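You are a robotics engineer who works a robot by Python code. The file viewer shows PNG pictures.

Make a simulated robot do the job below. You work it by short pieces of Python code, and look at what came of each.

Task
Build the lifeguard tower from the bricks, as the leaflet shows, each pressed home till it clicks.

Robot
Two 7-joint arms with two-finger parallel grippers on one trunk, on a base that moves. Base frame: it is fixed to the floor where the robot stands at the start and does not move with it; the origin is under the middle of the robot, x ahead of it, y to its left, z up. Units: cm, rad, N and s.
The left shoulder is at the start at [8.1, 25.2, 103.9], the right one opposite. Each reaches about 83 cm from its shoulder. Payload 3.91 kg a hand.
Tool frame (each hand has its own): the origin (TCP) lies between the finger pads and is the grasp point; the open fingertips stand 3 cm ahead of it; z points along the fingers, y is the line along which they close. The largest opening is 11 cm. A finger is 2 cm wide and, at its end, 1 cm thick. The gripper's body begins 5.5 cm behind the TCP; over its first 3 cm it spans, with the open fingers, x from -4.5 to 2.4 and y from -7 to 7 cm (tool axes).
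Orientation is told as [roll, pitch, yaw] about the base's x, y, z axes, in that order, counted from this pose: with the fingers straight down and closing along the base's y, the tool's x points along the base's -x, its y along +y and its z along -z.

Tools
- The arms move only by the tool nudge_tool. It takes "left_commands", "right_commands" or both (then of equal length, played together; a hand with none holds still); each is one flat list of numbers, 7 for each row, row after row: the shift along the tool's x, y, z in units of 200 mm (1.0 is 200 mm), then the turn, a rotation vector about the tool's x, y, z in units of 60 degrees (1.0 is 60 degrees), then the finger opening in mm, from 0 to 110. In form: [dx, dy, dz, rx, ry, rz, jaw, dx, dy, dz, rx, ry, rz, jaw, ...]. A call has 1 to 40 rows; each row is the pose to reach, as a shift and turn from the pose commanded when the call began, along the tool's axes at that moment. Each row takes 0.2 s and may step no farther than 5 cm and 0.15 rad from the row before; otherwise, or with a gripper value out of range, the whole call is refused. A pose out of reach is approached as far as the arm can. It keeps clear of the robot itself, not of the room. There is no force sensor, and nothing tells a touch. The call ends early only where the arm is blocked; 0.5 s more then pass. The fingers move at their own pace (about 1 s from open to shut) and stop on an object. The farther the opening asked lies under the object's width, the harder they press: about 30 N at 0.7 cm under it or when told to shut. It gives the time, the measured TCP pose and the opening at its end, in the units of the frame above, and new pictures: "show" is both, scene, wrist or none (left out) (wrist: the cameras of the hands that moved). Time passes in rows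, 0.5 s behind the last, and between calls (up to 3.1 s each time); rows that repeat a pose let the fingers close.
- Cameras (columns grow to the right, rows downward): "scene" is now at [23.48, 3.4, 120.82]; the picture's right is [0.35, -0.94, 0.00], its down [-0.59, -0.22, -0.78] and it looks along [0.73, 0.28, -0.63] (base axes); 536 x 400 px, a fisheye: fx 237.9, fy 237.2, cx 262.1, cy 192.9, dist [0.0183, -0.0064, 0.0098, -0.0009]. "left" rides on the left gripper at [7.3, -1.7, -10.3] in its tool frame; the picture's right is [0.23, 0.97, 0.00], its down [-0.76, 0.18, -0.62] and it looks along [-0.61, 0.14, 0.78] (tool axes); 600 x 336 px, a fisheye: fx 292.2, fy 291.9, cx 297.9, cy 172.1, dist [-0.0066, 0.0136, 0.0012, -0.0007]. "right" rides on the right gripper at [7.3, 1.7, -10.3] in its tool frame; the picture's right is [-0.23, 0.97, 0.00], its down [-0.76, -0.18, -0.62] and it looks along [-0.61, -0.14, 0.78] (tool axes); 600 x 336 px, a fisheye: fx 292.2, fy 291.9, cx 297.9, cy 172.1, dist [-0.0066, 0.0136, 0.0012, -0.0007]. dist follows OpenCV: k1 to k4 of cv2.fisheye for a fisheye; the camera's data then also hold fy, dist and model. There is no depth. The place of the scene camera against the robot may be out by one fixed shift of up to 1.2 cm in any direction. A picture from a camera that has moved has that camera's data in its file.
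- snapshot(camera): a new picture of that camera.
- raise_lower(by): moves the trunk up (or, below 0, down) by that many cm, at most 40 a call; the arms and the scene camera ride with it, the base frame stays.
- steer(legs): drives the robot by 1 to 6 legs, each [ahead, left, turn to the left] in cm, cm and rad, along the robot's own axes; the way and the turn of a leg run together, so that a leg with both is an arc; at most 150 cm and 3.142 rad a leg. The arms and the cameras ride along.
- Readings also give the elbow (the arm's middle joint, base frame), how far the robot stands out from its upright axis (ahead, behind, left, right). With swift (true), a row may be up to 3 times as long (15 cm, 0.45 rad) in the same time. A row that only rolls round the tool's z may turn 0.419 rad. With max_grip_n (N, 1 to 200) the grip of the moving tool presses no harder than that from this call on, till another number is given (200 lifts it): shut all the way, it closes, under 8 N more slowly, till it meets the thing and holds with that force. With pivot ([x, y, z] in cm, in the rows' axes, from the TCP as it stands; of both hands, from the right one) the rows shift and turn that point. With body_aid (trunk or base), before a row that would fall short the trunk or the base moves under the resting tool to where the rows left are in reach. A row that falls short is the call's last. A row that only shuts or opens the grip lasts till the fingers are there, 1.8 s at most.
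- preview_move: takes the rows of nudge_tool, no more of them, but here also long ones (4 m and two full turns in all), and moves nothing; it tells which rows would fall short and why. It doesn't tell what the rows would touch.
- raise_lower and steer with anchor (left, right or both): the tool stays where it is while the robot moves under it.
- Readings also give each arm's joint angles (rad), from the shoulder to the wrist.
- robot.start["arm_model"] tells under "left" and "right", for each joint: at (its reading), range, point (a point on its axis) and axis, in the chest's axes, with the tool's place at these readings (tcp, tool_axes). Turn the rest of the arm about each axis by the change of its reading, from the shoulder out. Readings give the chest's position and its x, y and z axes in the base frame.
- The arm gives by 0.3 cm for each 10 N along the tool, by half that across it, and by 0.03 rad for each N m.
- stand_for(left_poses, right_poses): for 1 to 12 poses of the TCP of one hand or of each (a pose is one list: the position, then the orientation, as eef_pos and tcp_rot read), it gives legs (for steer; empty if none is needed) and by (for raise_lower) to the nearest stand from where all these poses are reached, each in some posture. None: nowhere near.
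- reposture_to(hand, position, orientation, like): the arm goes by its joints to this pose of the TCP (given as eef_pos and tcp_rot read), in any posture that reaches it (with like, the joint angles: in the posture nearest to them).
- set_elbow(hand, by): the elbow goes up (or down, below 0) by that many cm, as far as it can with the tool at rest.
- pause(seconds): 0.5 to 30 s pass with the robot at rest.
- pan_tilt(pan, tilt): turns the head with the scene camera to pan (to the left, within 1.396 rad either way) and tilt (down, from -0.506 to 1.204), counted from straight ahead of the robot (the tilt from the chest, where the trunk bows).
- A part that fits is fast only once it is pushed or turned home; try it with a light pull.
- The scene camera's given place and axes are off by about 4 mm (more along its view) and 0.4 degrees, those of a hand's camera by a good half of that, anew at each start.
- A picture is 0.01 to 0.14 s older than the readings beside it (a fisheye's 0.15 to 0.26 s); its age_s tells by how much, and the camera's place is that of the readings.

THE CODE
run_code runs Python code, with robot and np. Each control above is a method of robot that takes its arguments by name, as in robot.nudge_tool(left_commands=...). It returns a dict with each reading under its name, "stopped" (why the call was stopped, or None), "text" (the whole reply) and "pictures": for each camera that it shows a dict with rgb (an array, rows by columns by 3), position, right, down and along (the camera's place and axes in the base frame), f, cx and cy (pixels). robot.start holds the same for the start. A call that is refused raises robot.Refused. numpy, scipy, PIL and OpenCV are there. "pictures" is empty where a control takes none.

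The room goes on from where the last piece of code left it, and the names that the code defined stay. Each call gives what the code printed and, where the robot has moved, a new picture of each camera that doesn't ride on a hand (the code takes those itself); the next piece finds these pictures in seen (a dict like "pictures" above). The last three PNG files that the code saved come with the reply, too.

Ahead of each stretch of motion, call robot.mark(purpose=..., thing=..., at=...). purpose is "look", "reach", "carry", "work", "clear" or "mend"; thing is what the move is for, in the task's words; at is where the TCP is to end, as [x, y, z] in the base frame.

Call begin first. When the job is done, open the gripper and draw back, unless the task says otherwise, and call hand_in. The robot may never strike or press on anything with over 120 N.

Request:
begin()

```text
The code runs in /workdir/runs/start0.
clock: 0.0
left_eef_pos: [44.18, 20.65, 97.92]
left_tcp_rot: [0.001, -0.001, 0.0]
left_width: 11.0
left_joint angles: [2.082, 0.77, -1.052, 2.04, -1.398, 2.011, -1.847]
left_elbow: [33.86, 46.63, 103.43]
right_eef_pos: [40.47, -15.44, 98.17]
right_tcp_rot: [0.001, -0.001, 0.001]
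right_width: 10.99
right_joint angles: [2.089, 0.632, -1.044, 2.131, -1.346, 2.011, -1.606]
right_elbow: [36.29, -42.99, 103.44]
trunk travel left (down, up): [-30.0, 21.4]
robot x, y, heading: [0.2, -0.05, -0.002]
stands out: [48.8, 31.6, 54.0, 50.3]
chest position: [6.3, -0.01, 104.98]
chest axes: [[0.8328, 0.0, -0.5536], [0.0, 1.0, 0.0], [0.5536, 0.0, 0.8328]]
head pan, tilt: [0.363, 0.682]
at 0 s; pictures: scene
```

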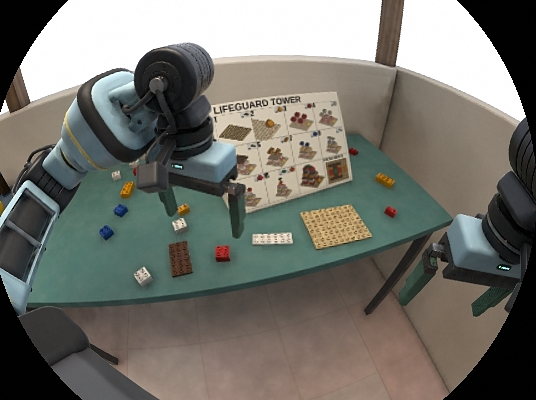

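```python
import numpy as np, cv2
from PIL import Image
print(robot.start.keys())
print(robot.start['text'])
for k,v in robot.start['pictures'].items():
    print(k,{a:b for a,b in v.items() if a!='rgb'})
print(robot.start['arm_model'])
def save(img,name,scale=1,crop=None):
    if crop is not None:
        x0,y0,x1,y1=crop; img=img[y0:y1,x0:x1]
    if scale!=1: img=cv2.resize(img,None,fx=scale,fy=scale,interpolation=cv2.INTER_CUBIC)
    Image.fromarray(img).save(name)
P={}
for c in ['scene','left','right']:
    r=robot.snapshot(camera=c)
    P[c]=r['pictures'][c]
    print(c,{a:b for a,b in P[c].items() if a!='rgb'})
    save(P[c]['rgb'],c+'.png',2.5 if c=='scene' else 2)
```

```text
dict_keys(['stopped', 'text', 'clock', 'left_eef_pos', 'left_tcp_rot', 'left_width', 'left_joint angles', 'left_elbow', 'right_eef_pos', 'right_tcp_rot', 'right_width', 'right_joint angles', 'right_elbow', 'trunk travel left (down, up)', 'robot x, y, heading', 'stands out', 'chest position', 'chest axes', 'head pan, tilt', 'pictures', 'arm_model'])
clock: 0.0
left_eef_pos: [44.18, 20.65, 97.92]
left_tcp_rot: [0.001, -0.001, 0.0]
left_width: 11.0
left_joint angles: [2.082, 0.77, -1.052, 2.04, -1.398, 2.011, -1.847]
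left_elbow: [33.86, 46.63, 103.43]
right_eef_pos: [40.47, -15.44, 98.17]
right_tcp_rot: [0.001, -0.001, 0.001]
right_width: 10.99
right_joint angles: [2.089, 0.632, -1.044, 2.131, -1.346, 2.011, -1.606]
right_elbow: [36.29, -42.99, 103.44]
trunk travel left (down, up): [-30.0, 21.4]
robot x, y, heading: [0.2, -0.05, -0.002]
stands out: [48.8, 31.6, 54.0, 50.3]
chest position: [6.3, -0.01, 104.98]
chest axes: [[0.8328, 0.0, -0.5536], [0.0, 1.0, 0.0], [0.5536, 0.0, 0.8328]]
head pan, tilt: [0.363, 0.682]
scene {'position': array([ 23.48,   3.4 , 120.82]), 'right': array([ 0.3544, -0.9351,  0.    ]), 'down': array([-0.59  , -0.2237, -0.7758]), 'along': array([ 0.7254,  0.275 , -0.631 ]), 'f': 237.9, 'cx': 262.1, 'cy': 192.9, 'fy': 237.2, 'dist': array([ 0.0183, -0.0064,  0.0098, -0.0009]), 'model': 'fisheye', 'age_s': 0.195}
right {'position': array([ 33.04, -13.82, 108.42]), 'right': array([ 2.280e-01,  9.737e-01, -1.000e-04]), 'down': array([ 0.7616, -0.1782,  0.6231]), 'along': array([ 0.6067, -0.1421, -0.7822]), 'f': 292.2, 'cx': 297.9, 'cy': 172.1, 'fy': 291.9, 'dist': array([-0.0066,  0.0136,  0.0012, -0.0007]), 'model': 'fisheye', 'age_s': 0.171}
left {'position': array([ 36.94,  19.09, 108.28]), 'right': array([-2.280e-01,  9.737e-01,  4.000e-04]), 'down': array([0.7614, 0.178 , 0.6233]), 'along': array([ 0.6068,  0.1425, -0.782 ]), 'f': 292.2, 'cx': 297.9, 'cy': 172.1, 'fy': 291.9, 'dist': array([-0.0066,  0.0136,  0.0012, -0.0007]), 'model': 'fisheye', 'age_s': 0.227}
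{'left': {'at': [2.08253, 0.76917, -1.05208, 2.03942, -1.39888, 2.00992, -1.84621], 'range': [[-1.15192, 2.96706], [-0.40143, 2.56563], [-2.56563, 2.56563], [0.03491, 2.51327], [-2.86234, 2.86234], [-2.00713, 2.00713], [-3.00197, 3.00197]], 'point': [[2.0, 18.2, 0.0], [2.0, 25.2, 0.0], [8.25, 32.14, 3.51], [23.7, 46.48, 13.89], [25.47, 38.93, 20.64], [24.85, 20.74, 30.89], [27.89, 20.74, 26.31]], 'axis': [[0.0, -1.0, 0.0], [-0.4897, 0.0, 0.8719], [-0.6265, -0.6955, -0.3518], [0.7259, -0.3562, -0.5883], [0.0297, 0.8708, -0.4907], [0.8012, 0.2727, 0.5326], [-0.5535, -0.0001, 0.8328]], 'slides': [False, False, False, False, False, False, False], 'tcp': [35.37, 20.74, 15.07], 'tool_axes': [[-0.8328, -0.0008, -0.5535], [-0.0007, 1.0, -0.0004], [0.5535, 0.0001, -0.8328]]}, 'right': {'at': [2.08968, 0.63216, -1.04318, 2.13175, -1.34547, 2.00992, -1.6064], 'range': [[-1.15192, 2.96706], [-0.40143, 2.56563], [-2.56563, 2.56563], [0.03491, 2.51327], [-2.86234, 2.86234], [-2.00713, 2.00713], [-3.00197, 3.00197]], 'point': [[2.0, -18.2, 0.0], [2.0, -25.2, 0.0], [8.99, -31.1, 3.99], [25.9, -42.77, 15.39], [25.93, -34.27, 21.16], [21.57, -15.37, 28.93], [24.62, -15.37, 24.35]], 'axis': [[0.0, -1.0, 0.0], [0.4959, 0.0, -0.8684], [0.7006, -0.5909, 0.4001], [-0.6868, -0.4062, 0.6027], [-0.2087, 0.9045, 0.3718], [-0.8321, 0.0355, -0.5535], [0.5539, 0.0, -0.8326]], 'slides': [False, False, False, False, False, False, False], 'tcp': [32.1, -15.38, 13.11], 'tool_axes': [[-0.8326, 0.0, -0.5539], [0.0, 1.0, -0.0001], [0.5539, 0.0, -0.8326]]}}
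scene {'position': array([ 23.48,   3.4 , 120.82]), 'right': array([ 0.3544, -0.9351,  0.    ]), 'down': array([-0.59  , -0.2237, -0.7758]), 'along': array([ 0.7254,  0.275 , -0.631 ]), 'f': 237.9, 'cx': 262.1, 'cy': 192.9, 'fy': 237.2, 'dist': array([ 0.0183, -0.0064,  0.0098, -0.0009]), 'model': 'fisheye', 'age_s': 0.195}
left {'position': array([ 36.94,  19.09, 108.28]), 'right': array([-2.280e-01,  9.737e-01,  4.000e-04]), 'down': array([0.7614, 0.178 , 0.6233]), 'along': array([ 0.6068,  0.1425, -0.782 ]), 'f': 292.2, 'cx': 297.9, 'cy': 172.1, 'fy': 291.9, 'dist': array([-0.0066,  0.0136,  0.0012, -0.0007]), 'model': 'fisheye', 'age_s': 0.227}
right {'position': array([ 33.04, -13.82, 108.42]), 'right': array([ 2.280e-01,  9.737e-01, -1.000e-04]), 'down': array([ 0.7616, -0.1782,  0.6231]), 'along': array([ 0.6067, -0.1421, -0.7822]), 'f': 292.2, 'cx': 297.9, 'cy': 172.1, 'fy': 291.9, 'dist': array([-0.0066,  0.0136,  0.0012, -0.0007]), 'model': 'fisheye', 'age_s': 0.171}
at 0 s; pictures: scene.png, left.png, right.png
```

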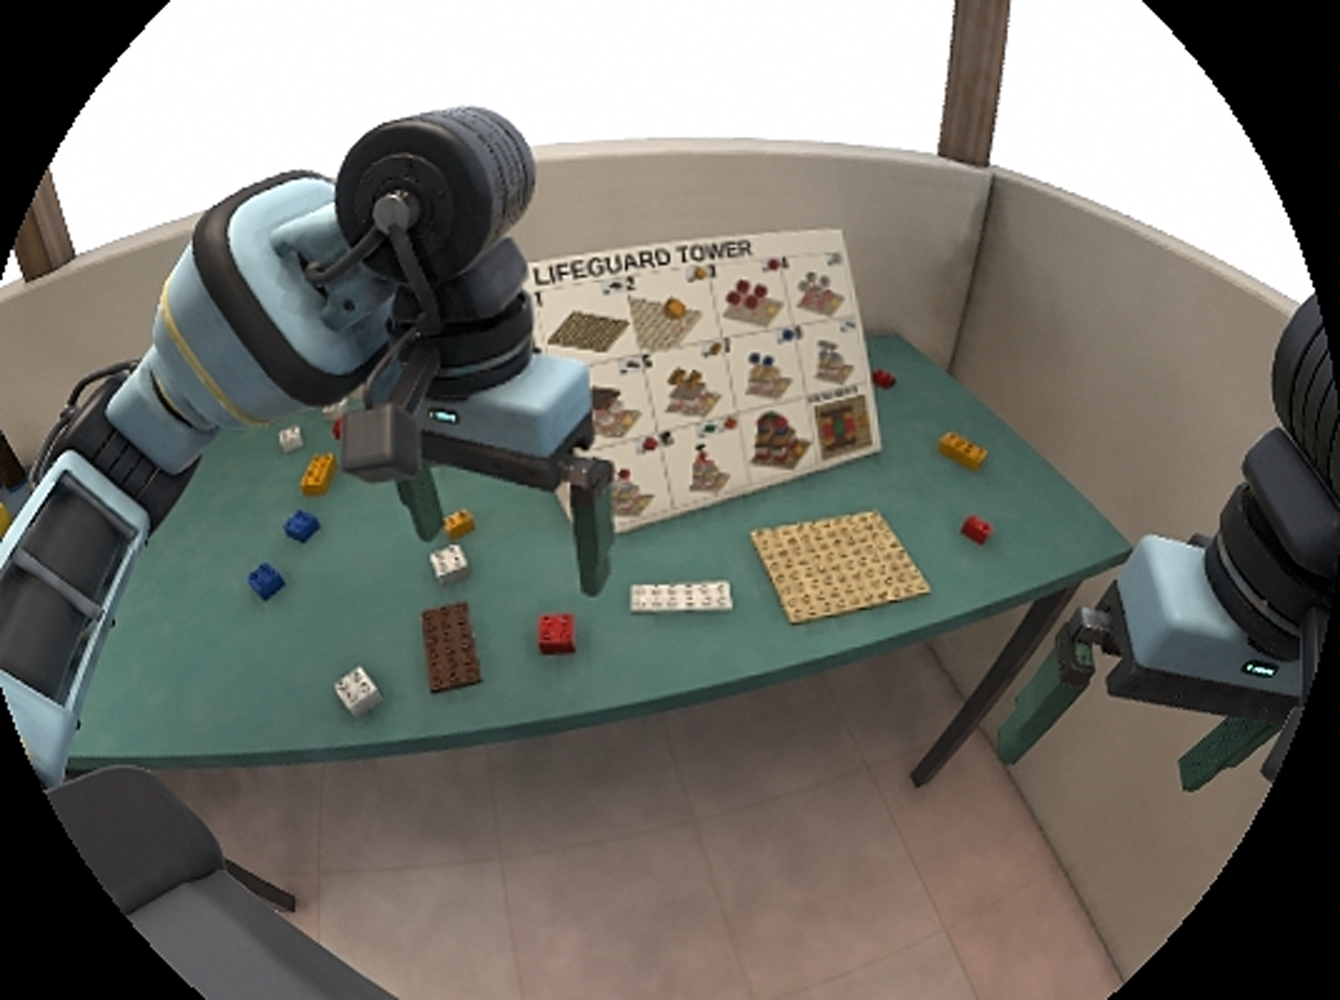

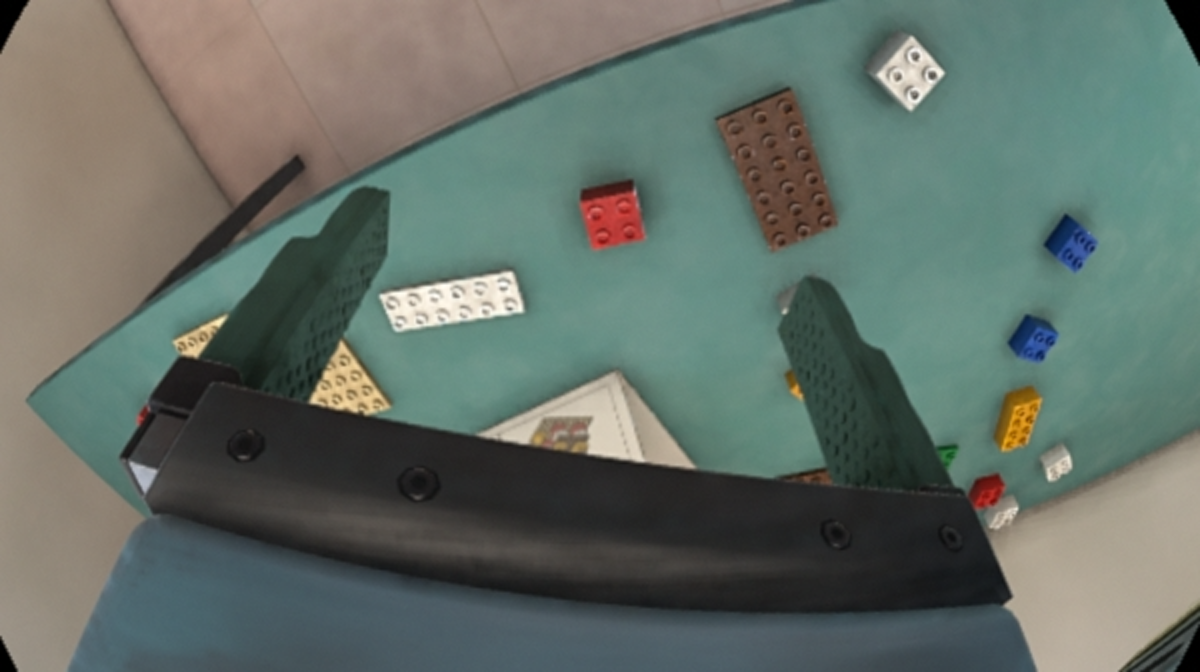

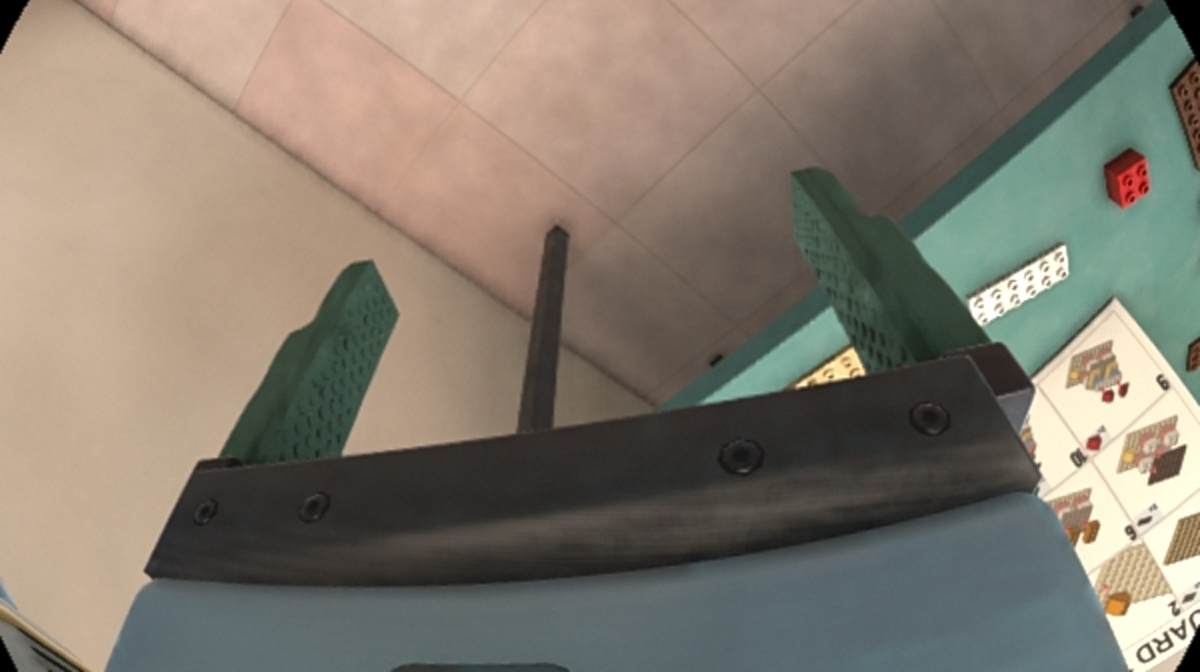

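```python
from scipy.spatial.transform import Rotation as Rot
def ray(cam,uv):
    uv=np.atleast_2d(np.array(uv,float))
    x=(uv[:,0]-cam['cx'])/cam['f']; y=(uv[:,1]-cam['cy'])/cam['fy']
    td=np.hypot(x,y); k=cam['dist']; th=td.copy()
    for _ in range(20):
        t2=th*th
        f=th*(1+k[0]*t2+k[1]*t2**2+k[2]*t2**3+k[3]*t2**4)-td
        df=1+3*k[0]*t2+5*k[1]*t2**2+7*k[2]*t2**3+9*k[3]*t2**4
        th-=f/df
    s=np.sin(th)/np.maximum(td,1e-12)
    d=(x*s)[:,None]*cam['right']+(y*s)[:,None]*cam['down']+np.cos(th)[:,None]*cam['along']
    return d/np.linalg.norm(d,axis=1,keepdims=True)
def proj(cam,p):
    p=np.array(p,float); sh=p.shape[:-1]; p=p.reshape(-1,3)-cam['position']
    x=p@cam['right']; y=p@cam['down']; z=p@cam['along']
    r=np.hypot(x,y); th=np.arctan2(r,z); k=cam['dist']; t2=th*th
    td=th*(1+k[0]*t2+k[1]*t2**2+k[2]*t2**3+k[3]*t2**4)
    s=td/np.maximum(r,1e-12)
    return np.stack([cam['cx']+cam['f']*x*s,cam['cy']+cam['fy']*y*s],-1).reshape(sh+(2,))
def onz(cam,uv,z):
    d=ray(cam,uv); t=(z-cam['position'][2])/d[:,2]
    return (cam['position']+d*t[:,None]).squeeze()
def tri(obs):
    A=np.zeros((3,3)); b=np.zeros(3)
    for cam,uv in obs:
        d=ray(cam,uv)[0]; M=np.eye(3)-np.outer(d,d); A+=M; b+=M@cam['position']
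    p=np.linalg.solve(A,b)
    return p,[np.round(proj(c,p)-np.array(uv),1) for c,uv in obs]
np.set_printoptions(precision=3,suppress=True,linewidth=150)
S,L,R_=P['scene'],P['left'],P['right']
def s(u,v): return (S,((u+.5)/2.5-.5,(v+.5)/2.5-.5))
def l(u,v): return (L,((u+.5)/2-.5,(v+.5)/2-.5))
def r_(u,v): return (R_,((u+.5)/2-.5,(v+.5)/2-.5))
print('red',tri([s(557,630),l(614,220),r_(1135,182)]))
print('white plate',tri([s(681,595),l(453,302),r_(1020,284)]))
print('brown',tri([s(451,646),l(778,170)]))
print('white',tri([s(355,687),l(909,73)]))
print('blue',tri([s(262,577),l(1078,245)]))
print('leaf BL',tri([s(617,532),l(617,371),r_(1114,298)]))
print('table corner',tri([s(1132,548),l(27,400)]))
```

```text
red (array([51.072, 23.532, 77.323]), [array([ 0.1, -2.3]), array([ 0.5, -4.1]), array([-0.9, -0.1])])
white plate (array([60.303, 14.619, 75.627]), [array([ 0.3, -1.3]), array([ 0.8, -3.2]), array([-0.1,  0.8])])
brown (array([47.001, 33.808, 73.367]), [array([ 0.9, -0.3]), array([ 1.6, -0.9])])
white (array([37.807, 39.036, 74.821]), [array([0.3, 0. ]), array([ 0.6, -0. ])])
blue (array([43.541, 60.479, 75.166]), [array([-0.6, -0.7]), array([-1.3, -1. ])])
leaf BL (array([63.318, 25.182, 77.19 ]), [array([-8.1,  1.1]), array([-11. ,  -0.5]), array([-1.8,  4.2])])
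table corner (array([ 86.825, -41.001,  74.718]), [array([ 0.2, -1.3]), array([ 0.2, -1.8])])
at 0 s; pictures: none, as the robot has not moved
```

```python
def ortho(cam,x0,x1,y0,y1,z,res=10,grid=10):
    # image: up = +x, left = +y
    xs=np.arange(x1,x0,-1/res); ys=np.arange(y1,y0,-1/res)
    X,Y=np.meshgrid(xs,ys,indexing='ij')
    uv=proj(cam,np.stack([X,Y,np.full_like(X,z)],-1)).astype(np.float32)
    im=cv2.remap(cam['rgb'],uv[...,0],uv[...,1],cv2.INTER_CUBIC)
    if grid:
        for x in np.arange(np.ceil(x0/grid)*grid,x1,grid):
            v=int((x1-x)*res); cv2.line(im,(0,v),(8,v),(255,255,0),1); cv2.putText(im,'%g'%x,(10,v+4),0,.4,(255,255,0),1)
            for y in np.arange(np.ceil(y0/grid)*grid,y1,grid):
                cv2.circle(im,(int((y1-y)*res),v),1,(255,0,255),-1)
        for y in np.arange(np.ceil(y0/grid)*grid,y1,grid):
            u=int((y1-y)*res); cv2.line(im,(u,0),(u,8),(255,255,0),1); cv2.putText(im,'%g'%y,(u-8,20),0,.4,(255,255,0),1)
    return im
save(ortho(S,0,140,-60,120,74.3,7),'o1.png')
save(ortho(L,0,140,-60,120,74.3,7),'o2.png')
save(S['rgb'],'leaf.png',7,(205,85,360,220))
```

```text
at 0 s; pictures: o1.png, o2.png, leaf.png
```

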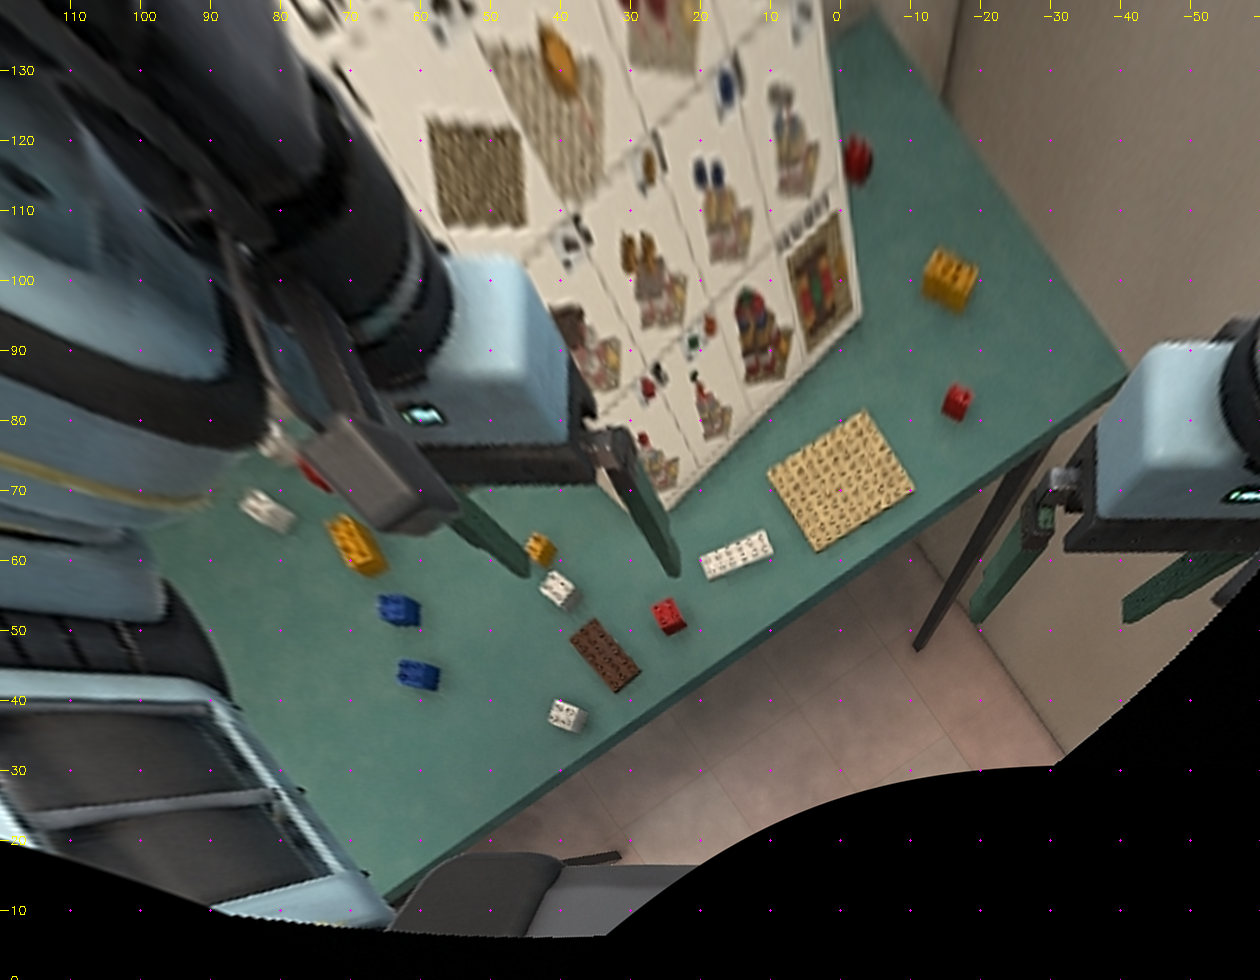

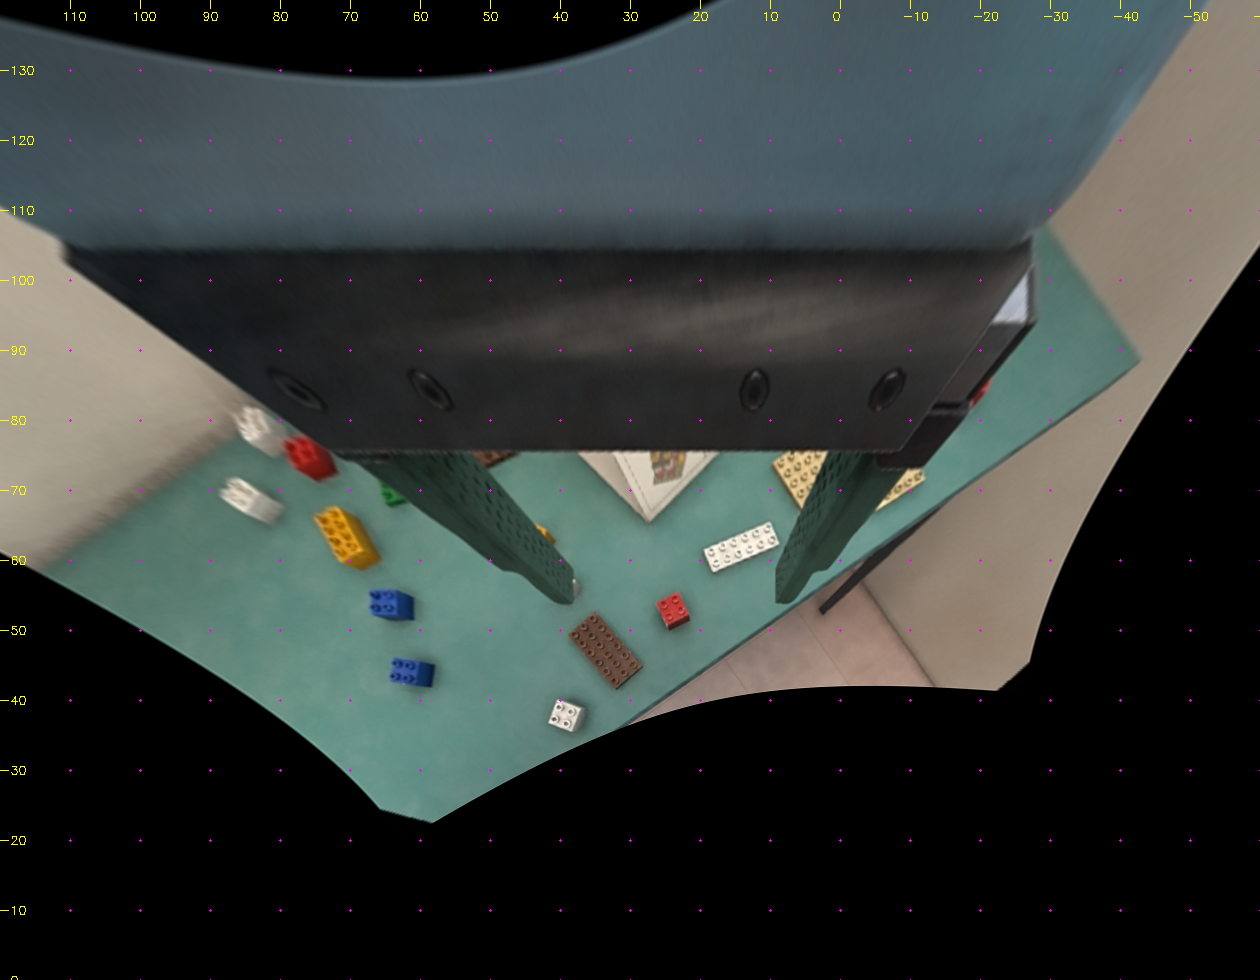

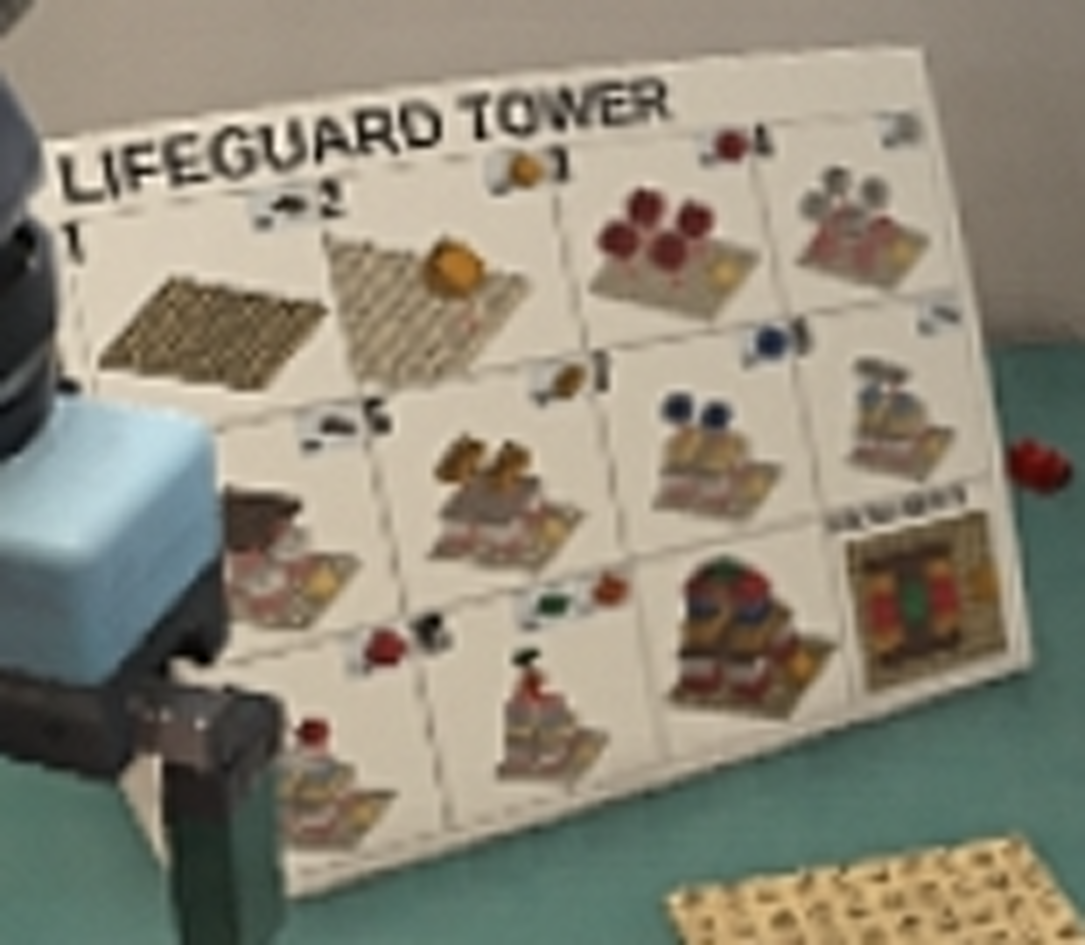

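```python
def so(u,v,z): return onz(S,s(u,v)[1],z)
e=[so(75,757,74.3),so(400,738,74.3),so(700,686,74.3),so(1000,600,74.3),so(1130,548,74.3)]
print(np.array(e))
e=np.array(e); d=e[0]-e[-1]; d/=np.linalg.norm(d); H0=np.arctan2(-d[0],d[1]); print(H0)
U=np.array([np.cos(H0),np.sin(H0),0]); V=np.array([-np.sin(H0),np.cos(H0),0])
def uv_(p): p=np.array(p); return np.array([p@U,p@V,p[2]])
for p in e: print(uv_(p))
print('wall floor',uv_(so(930,640,0)),uv_(so(1030,820,0)),uv_(so(1120,980,0)))
print('leg',uv_(so(918,782,0)))
print('back corner',uv_(so(897,335,74.3)))
print('chair foot',uv_(so(293,905,0)))
for z in (45,60,80):
    print('chair',z,[uv_(so(u,v,z)) for u,v in [(120,768),(222,865),(390,995),(130,912)]])
print(robot.stand_for(left_poses=[[75,80,77,0,0,H0]]))
```

```text
[[ 12.614  64.488  74.3  ]
 [ 35.644  32.092  74.3  ]
 [ 51.295   9.723  74.3  ]
 [ 71.218 -19.145  74.3  ]
 [ 86.543 -40.754  74.3  ]]
0.6123824295377313
[47.39  45.519 74.3  ]
[47.614  5.772 74.3  ]
[ 47.563 -21.529  74.3  ]
[ 47.271 -56.603  74.3  ]
[ 47.39  -83.095  74.3  ]
wall floor [  84.374 -100.582    0.   ] [ 30.537 -98.036   0.   ] [-12.536 -98.747   0.   ]
leg [ 50.408 -77.216   0.   ]
back corner [110.189 -83.121  74.3  ]
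chair foot [51.364 57.65   0.   ]
chair 45 [array([61.828, 68.603, 45.   ]), array([45.814, 44.162, 45.   ]), array([28.035, 19.233, 45.   ]), array([37.891, 60.328, 45.   ])]
chair 60 [array([53.784, 52.911, 60.   ]), array([40.938, 33.306, 60.   ]), array([26.676, 13.308, 60.   ]), array([34.582, 46.273, 60.   ])]
chair 80 [array([43.058, 31.988, 80.   ]), array([34.437, 18.83 , 80.   ]), array([24.865,  5.408, 80.   ]), array([30.171, 27.533, 80.   ])]
{'stopped': None, 'text': 'legs: [[30.0, 30.0, 0.0]]\nby: 10.0', 'legs': [[30.0, 30.0, 0.0]], 'by': 10.0, 'pictures': {}}
at 0 s; pictures: scene
```

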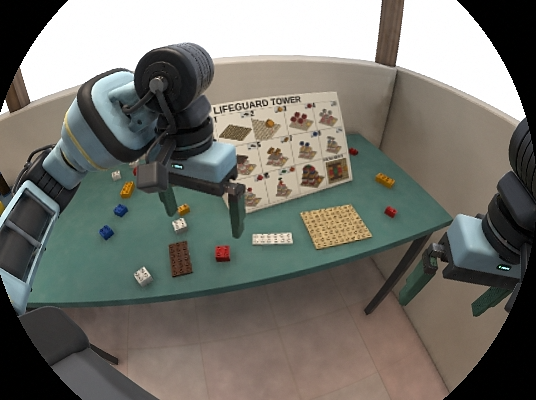

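```python
robot.mark(purpose='look',thing='chair and left part of the table',at=[44.2,20.7,97.9])
r=robot.pan_tilt(pan=1.2,tilt=0.95)
S2=r['pictures']['scene']; save(S2['rgb'],'scene.png',2.5)
print(r['text'])
```

```text
clock: 1.6
left_eef_pos: [44.18, 20.65, 97.92]
left_tcp_rot: [0.001, -0.001, 0.0]
left_width: 11.0
left_joint angles: [2.082, 0.77, -1.052, 2.04, -1.398, 2.011, -1.847]
left_elbow: [33.86, 46.63, 103.43]
right_eef_pos: [40.47, -15.44, 98.17]
right_tcp_rot: [0.001, -0.001, 0.001]
right_width: 10.99
right_joint angles: [2.089, 0.632, -1.044, 2.131, -1.346, 2.011, -1.606]
right_elbow: [36.29, -42.99, 103.44]
trunk travel left (down, up): [-30.0, 21.4]
robot x, y, heading: [0.2, -0.05, -0.002]
stands out: [48.8, 31.6, 54.0, 50.3]
chest position: [6.3, -0.01, 104.98]
chest axes: [[0.8328, 0.0, -0.5536], [0.0, 1.0, 0.0], [0.5536, 0.0, 0.8328]]
head pan, tilt: [1.199, 0.949]
at 2 s; pictures: scene, scene.png
```

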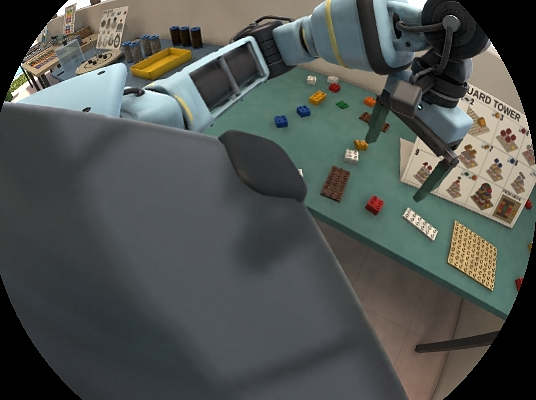

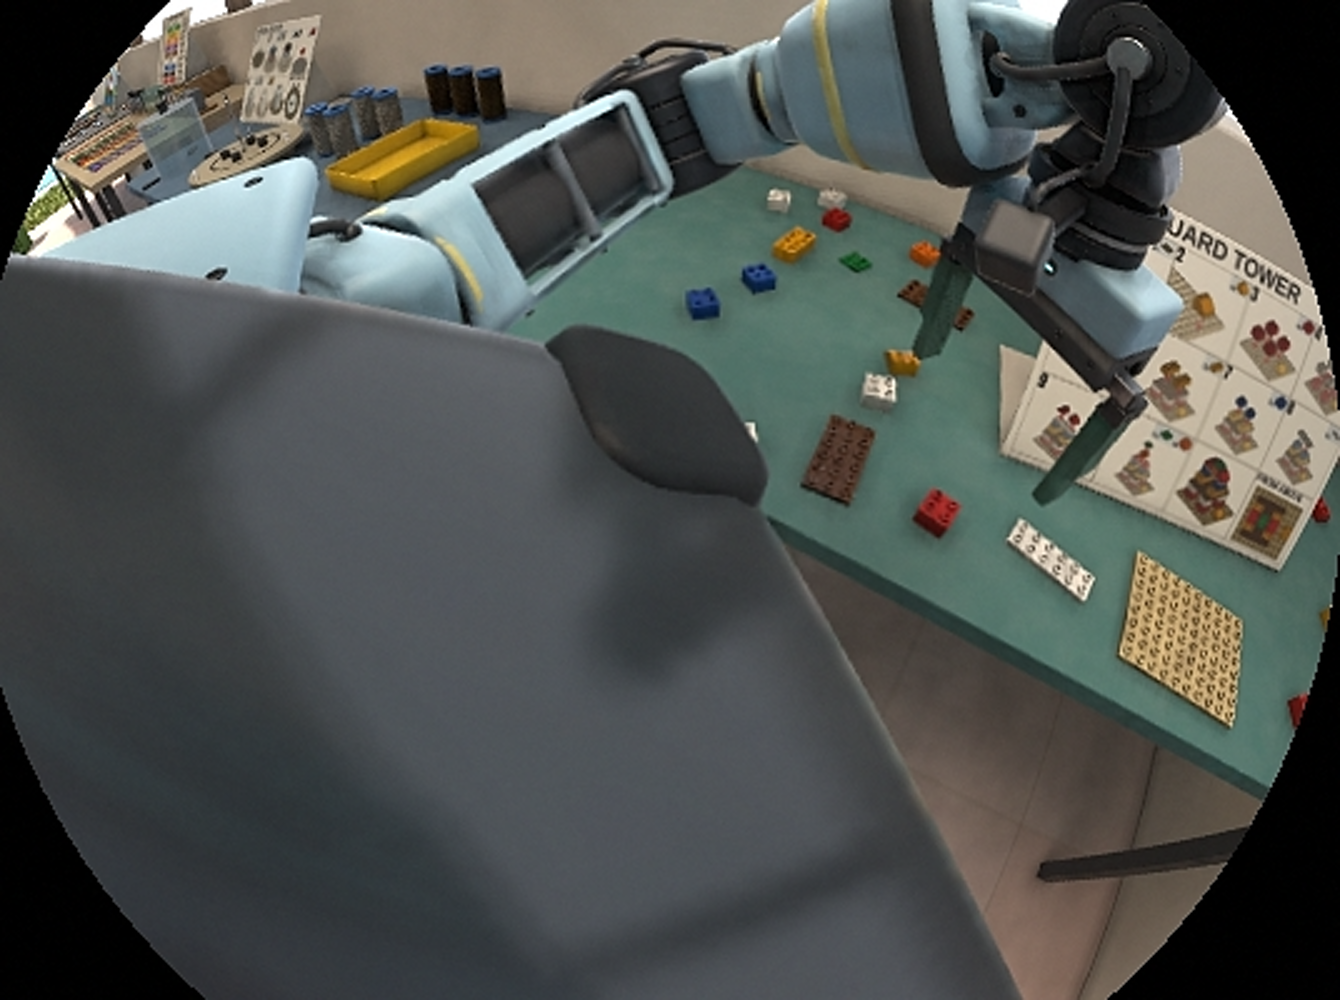

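```python
def s2(u,v): return (S2,((u+.5)/2.5-.5,(v+.5)/2.5-.5))
for n,u,v,z in [('w3',779,198,76),('w4',832,196,76),('r',836,216,76),('y4',795,240,76),('green',855,260,75),('orange',925,250,76),('blue2',759,274,76),('blue1',702,299,76),('brown2',936,305,75),('y2',903,358,76),('w2',879,387,76),('brown1',839,459,75),('red1',940,508,76),('wplate',1050,558,75),('base',1183,640,75)]:
    p=onz(S2,s2(u,v)[1],z); print(n,p,uv_(p))
for n,u,v,z in [('rb',883,375,76),('y4b',963,446,76),('rc',977,525,76)]:
    p=so(u,v,z); print(n,p,uv_(p))
print('leaflet',[uv_(onz(S2,s2(u,v)[1],74.3)) for u,v in [(1001,453),(1280,570),(1001,346)]])
save(S2['rgb'],'a.png',7,(265,65,400,175))
for x in (60,65,70,75,80,85,90,95):
    print(x,robot.stand_for(left_poses=[[x,25,78,0,0,0]])['text'].replace('\n',' '))
```

```text
w3 [65.9   79.545 76.   ] [99.649 27.21  76.   ]
w4 [75.16  78.282 76.   ] [106.5    20.853  76.   ]
r [71.719 72.189 76.   ] [100.182  17.845  76.   ]
y4 [61.394 67.438 76.   ] [89.002 19.893 76.   ]
green [68.191 61.953 75.   ] [91.411 11.498 75.   ]
orange [80.151 60.597 76.   ] [100.419   3.513  76.   ]
blue2 [52.291 61.312 76.   ] [78.032 20.113 76.   ]
blue1 [43.221 58.763 76.   ] [69.145 23.241 76.   ]
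brown2 [73.417 49.998 75.   ] [88.815 -1.289 75.   ]
y2 [60.683 41.904 76.   ] [73.743 -0.592 76.   ]
w2 [54.964 38.928 76.   ] [67.352  0.26  76.   ]
brown1 [46.049 32.779 75.   ] [56.523  0.353 75.   ]
red1 [51.726 23.726 76.   ] [ 55.965 -10.318  76.   ]
wplate [60.506 14.653 75.   ] [ 57.934 -22.79   75.   ]
base [70.365 -0.295 75.   ] [ 57.409 -40.689  75.   ]
rb [115.028  -2.216  76.   ] [ 92.851 -67.933  76.   ]
y4b [ 98.388 -15.073  76.   ] [ 71.845 -68.889  76.   ]
rc [ 81.187 -16.058  76.   ] [ 57.203 -59.808  76.   ]
leaflet [array([ 68.606, -14.878,  74.3  ]), array([ 76.797, -58.452,  74.3  ]), array([ 87.644, -11.328,  74.3  ])]
60 legs: [] by: -10.0
65 legs: [[7.5, 0.0, 0.0]] by: 0.0
70 legs: [[15.0, 0.0, 0.0]] by: 0.0
75 legs: [[15.0, 0.0, 0.0]] by: -10.0
80 legs: [[22.5, 0.0, 0.0]] by: 0.0
85 legs: [[30.0, 0.0, 0.0]] by: 0.0
90 legs: [[30.0, 0.0, 0.0]] by: -10.0
95 legs: [[37.5, 0.0, 0.0]] by: 0.0
at 2 s; pictures: scene, a.png
```

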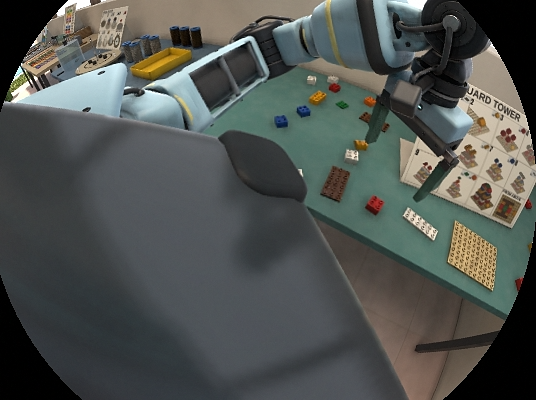

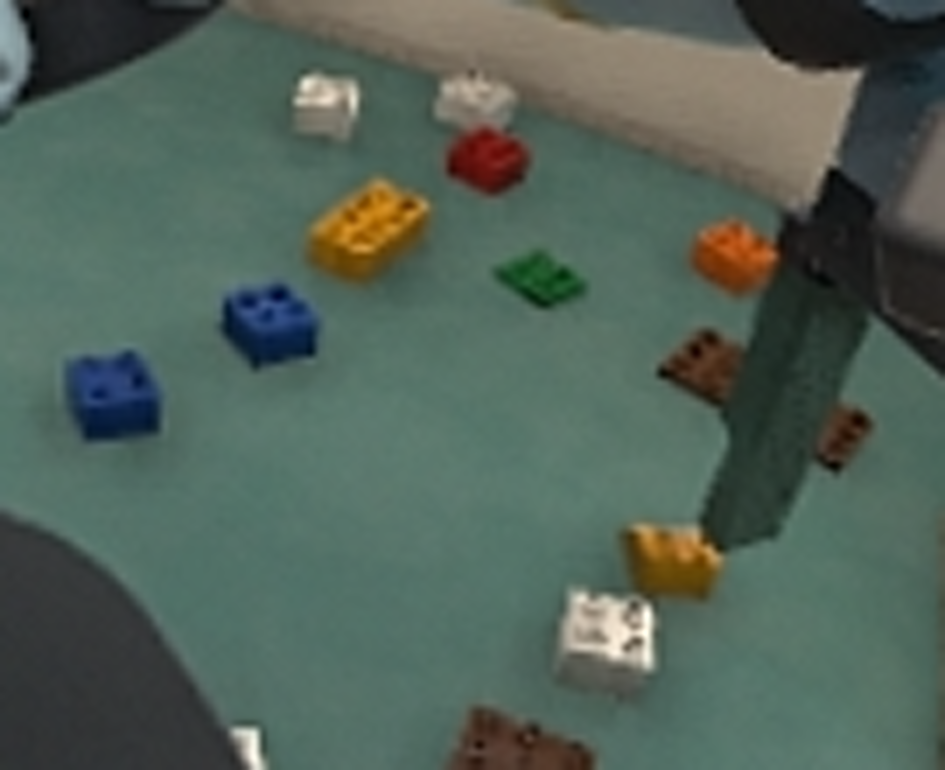

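```python
robot.mark(purpose='look',thing='floor and room between the robot and the table',at=[44.2,20.7,97.9])
r=robot.pan_tilt(pan=0.0,tilt=1.2)
S3=r['pictures']['scene']; save(S3['rgb'],'scene.png',2.5)
print({a:b for a,b in S3.items() if a!='rgb'})
# leaflet plane
BL=onz(S2,s2(1001,453)[1],74.3); BR=so(882,450,74.3); print(BL,BR,np.linalg.norm(BR-BL))
ex=(BR-BL)/np.linalg.norm(BR-BL)
d=ray(S,s(840,228)[1])[0]; t=((BR-S['position'])@ex)/(d@ex); TR=S['position']+t*d
print(TR,uv_(TR),np.linalg.norm(TR-BR),np.degrees(np.arcsin((TR-BR)[2]/np.linalg.norm(TR-BR))))
d=ray(S,s(993,168)[1])[0]; t=(-98-S['position']@V)/(d@V); print('wall corner top',uv_(S['position']+t*d))
```

```text
{'position': array([ 20.6 ,  -0.  , 116.68]), 'right': array([-0.001, -1.   ,  0.   ]), 'down': array([-0.932,  0.001, -0.363]), 'along': array([ 0.363, -0.   , -0.932]), 'f': 237.9, 'cx': 262.1, 'cy': 192.9, 'fy': 237.2, 'dist': array([ 0.018, -0.006,  0.01 , -0.001]), 'model': 'fisheye', 'age_s': 0.191}
[64.691 27.262 74.3  ] [95.055 -3.333 74.3  ] 43.10475693778001
[106.51    8.035 101.304] [ 91.773 -54.649 101.304] 31.458289967076045 59.13641527941745
wall corner top [108.692 -98.    110.303]
at 3 s; pictures: scene, scene.png
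```

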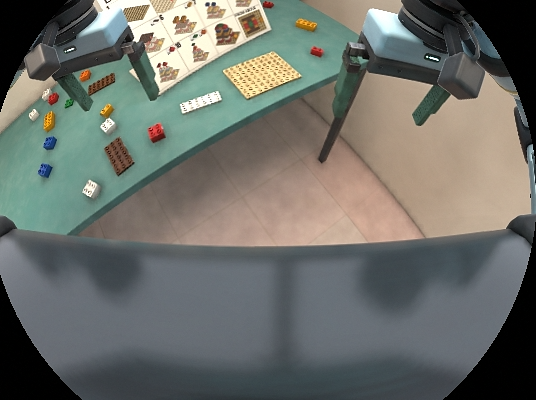

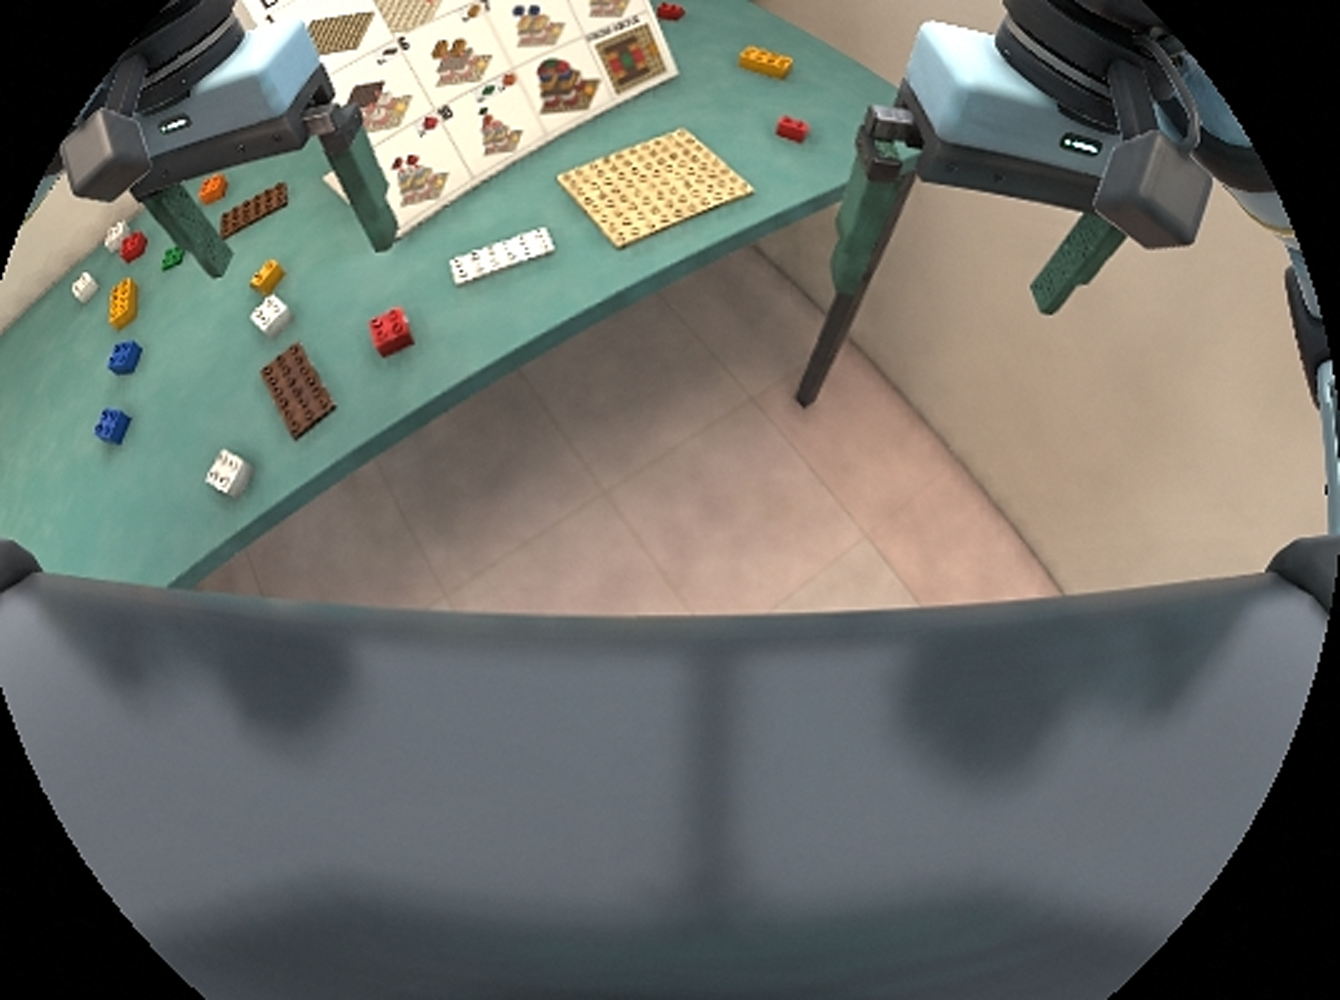

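```python
def W(u,v,z=0): return u*U+v*V+np.array([0,0,z])
ST={}
def upd(r):
    for k,v in r.items():
        if k not in('pictures','text'): ST[k]=v
    return r
upd(r)
def leg_to(u,v,h=None):
    x,y,th=ST['robot x, y, heading']
    h=H0 if h is None else h
    d=W(u,v)[:2]-np.array([x,y]); c,s_=np.cos(th),np.sin(th)
    d=np.array([c*d[0]+s_*d[1],-s_*d[0]+c*d[1]]); t=h-th
    if abs(t)>1e-4:
        Vm=np.array([[np.sin(t),-(1-np.cos(t))],[1-np.cos(t),np.sin(t)]])/t
        d=np.linalg.solve(Vm,d)
    return [float(d[0]),float(d[1]),float(t)]
lg=leg_to(16,-27); print(lg)
robot.mark(purpose='reach',thing='stand at the table before the baseplate and leaflet',at=list(W(60.2,-6.3,98)))
r=upd(robot.steer(legs=[lg])); print(r['text'])
x,y,th=ST['robot x, y, heading']; print(uv_([x,y,0]),th-H0)
r=upd(robot.pan_tilt(pan=0.0,tilt=0.8))
S4=r['pictures']['scene']; save(S4['rgb'],'scene.png',2.5)
for c in ['left','right']:
    P[c]=robot.snapshot(camera=c)['pictures'][c]; save(P[c]['rgb'],c+'.png',2)
```

```text
[23.6091513872739, -21.120752443483422, 0.6143824295377313]
clock: 6.2
left_eef_pos: [52.63, 29.6, 97.95]
left_tcp_rot: [0.001, -0.001, 0.616]
left_width: 11.0
left_joint angles: [2.082, 0.77, -1.052, 2.04, -1.398, 2.011, -1.847]
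left_elbow: [29.16, 44.6, 103.4]
right_eef_pos: [70.34, -1.99, 98.12]
right_tcp_rot: [0.001, -0.001, 0.614]
right_width: 10.99
right_joint angles: [2.089, 0.632, -1.044, 2.131, -1.346, 2.011, -1.606]
right_elbow: [83.06, -26.93, 103.53]
trunk travel left (down, up): [-30.0, 21.4]
robot x, y, heading: [28.62, -12.83, 0.612]
stands out: [48.8, 31.5, 54.0, 50.3]
chest position: [33.75, -9.06, 104.98]
chest axes: [[0.6797, 0.4809, -0.5538], [-0.5776, 0.8163, 0.0], [0.4521, 0.3198, 0.8327]]
head pan, tilt: [-0.002, 1.199]
[ 16.044 -26.95    0.   ] -0.00038242953773126587
at 7 s; pictures: scene, scene.png, left.png, right.png
```

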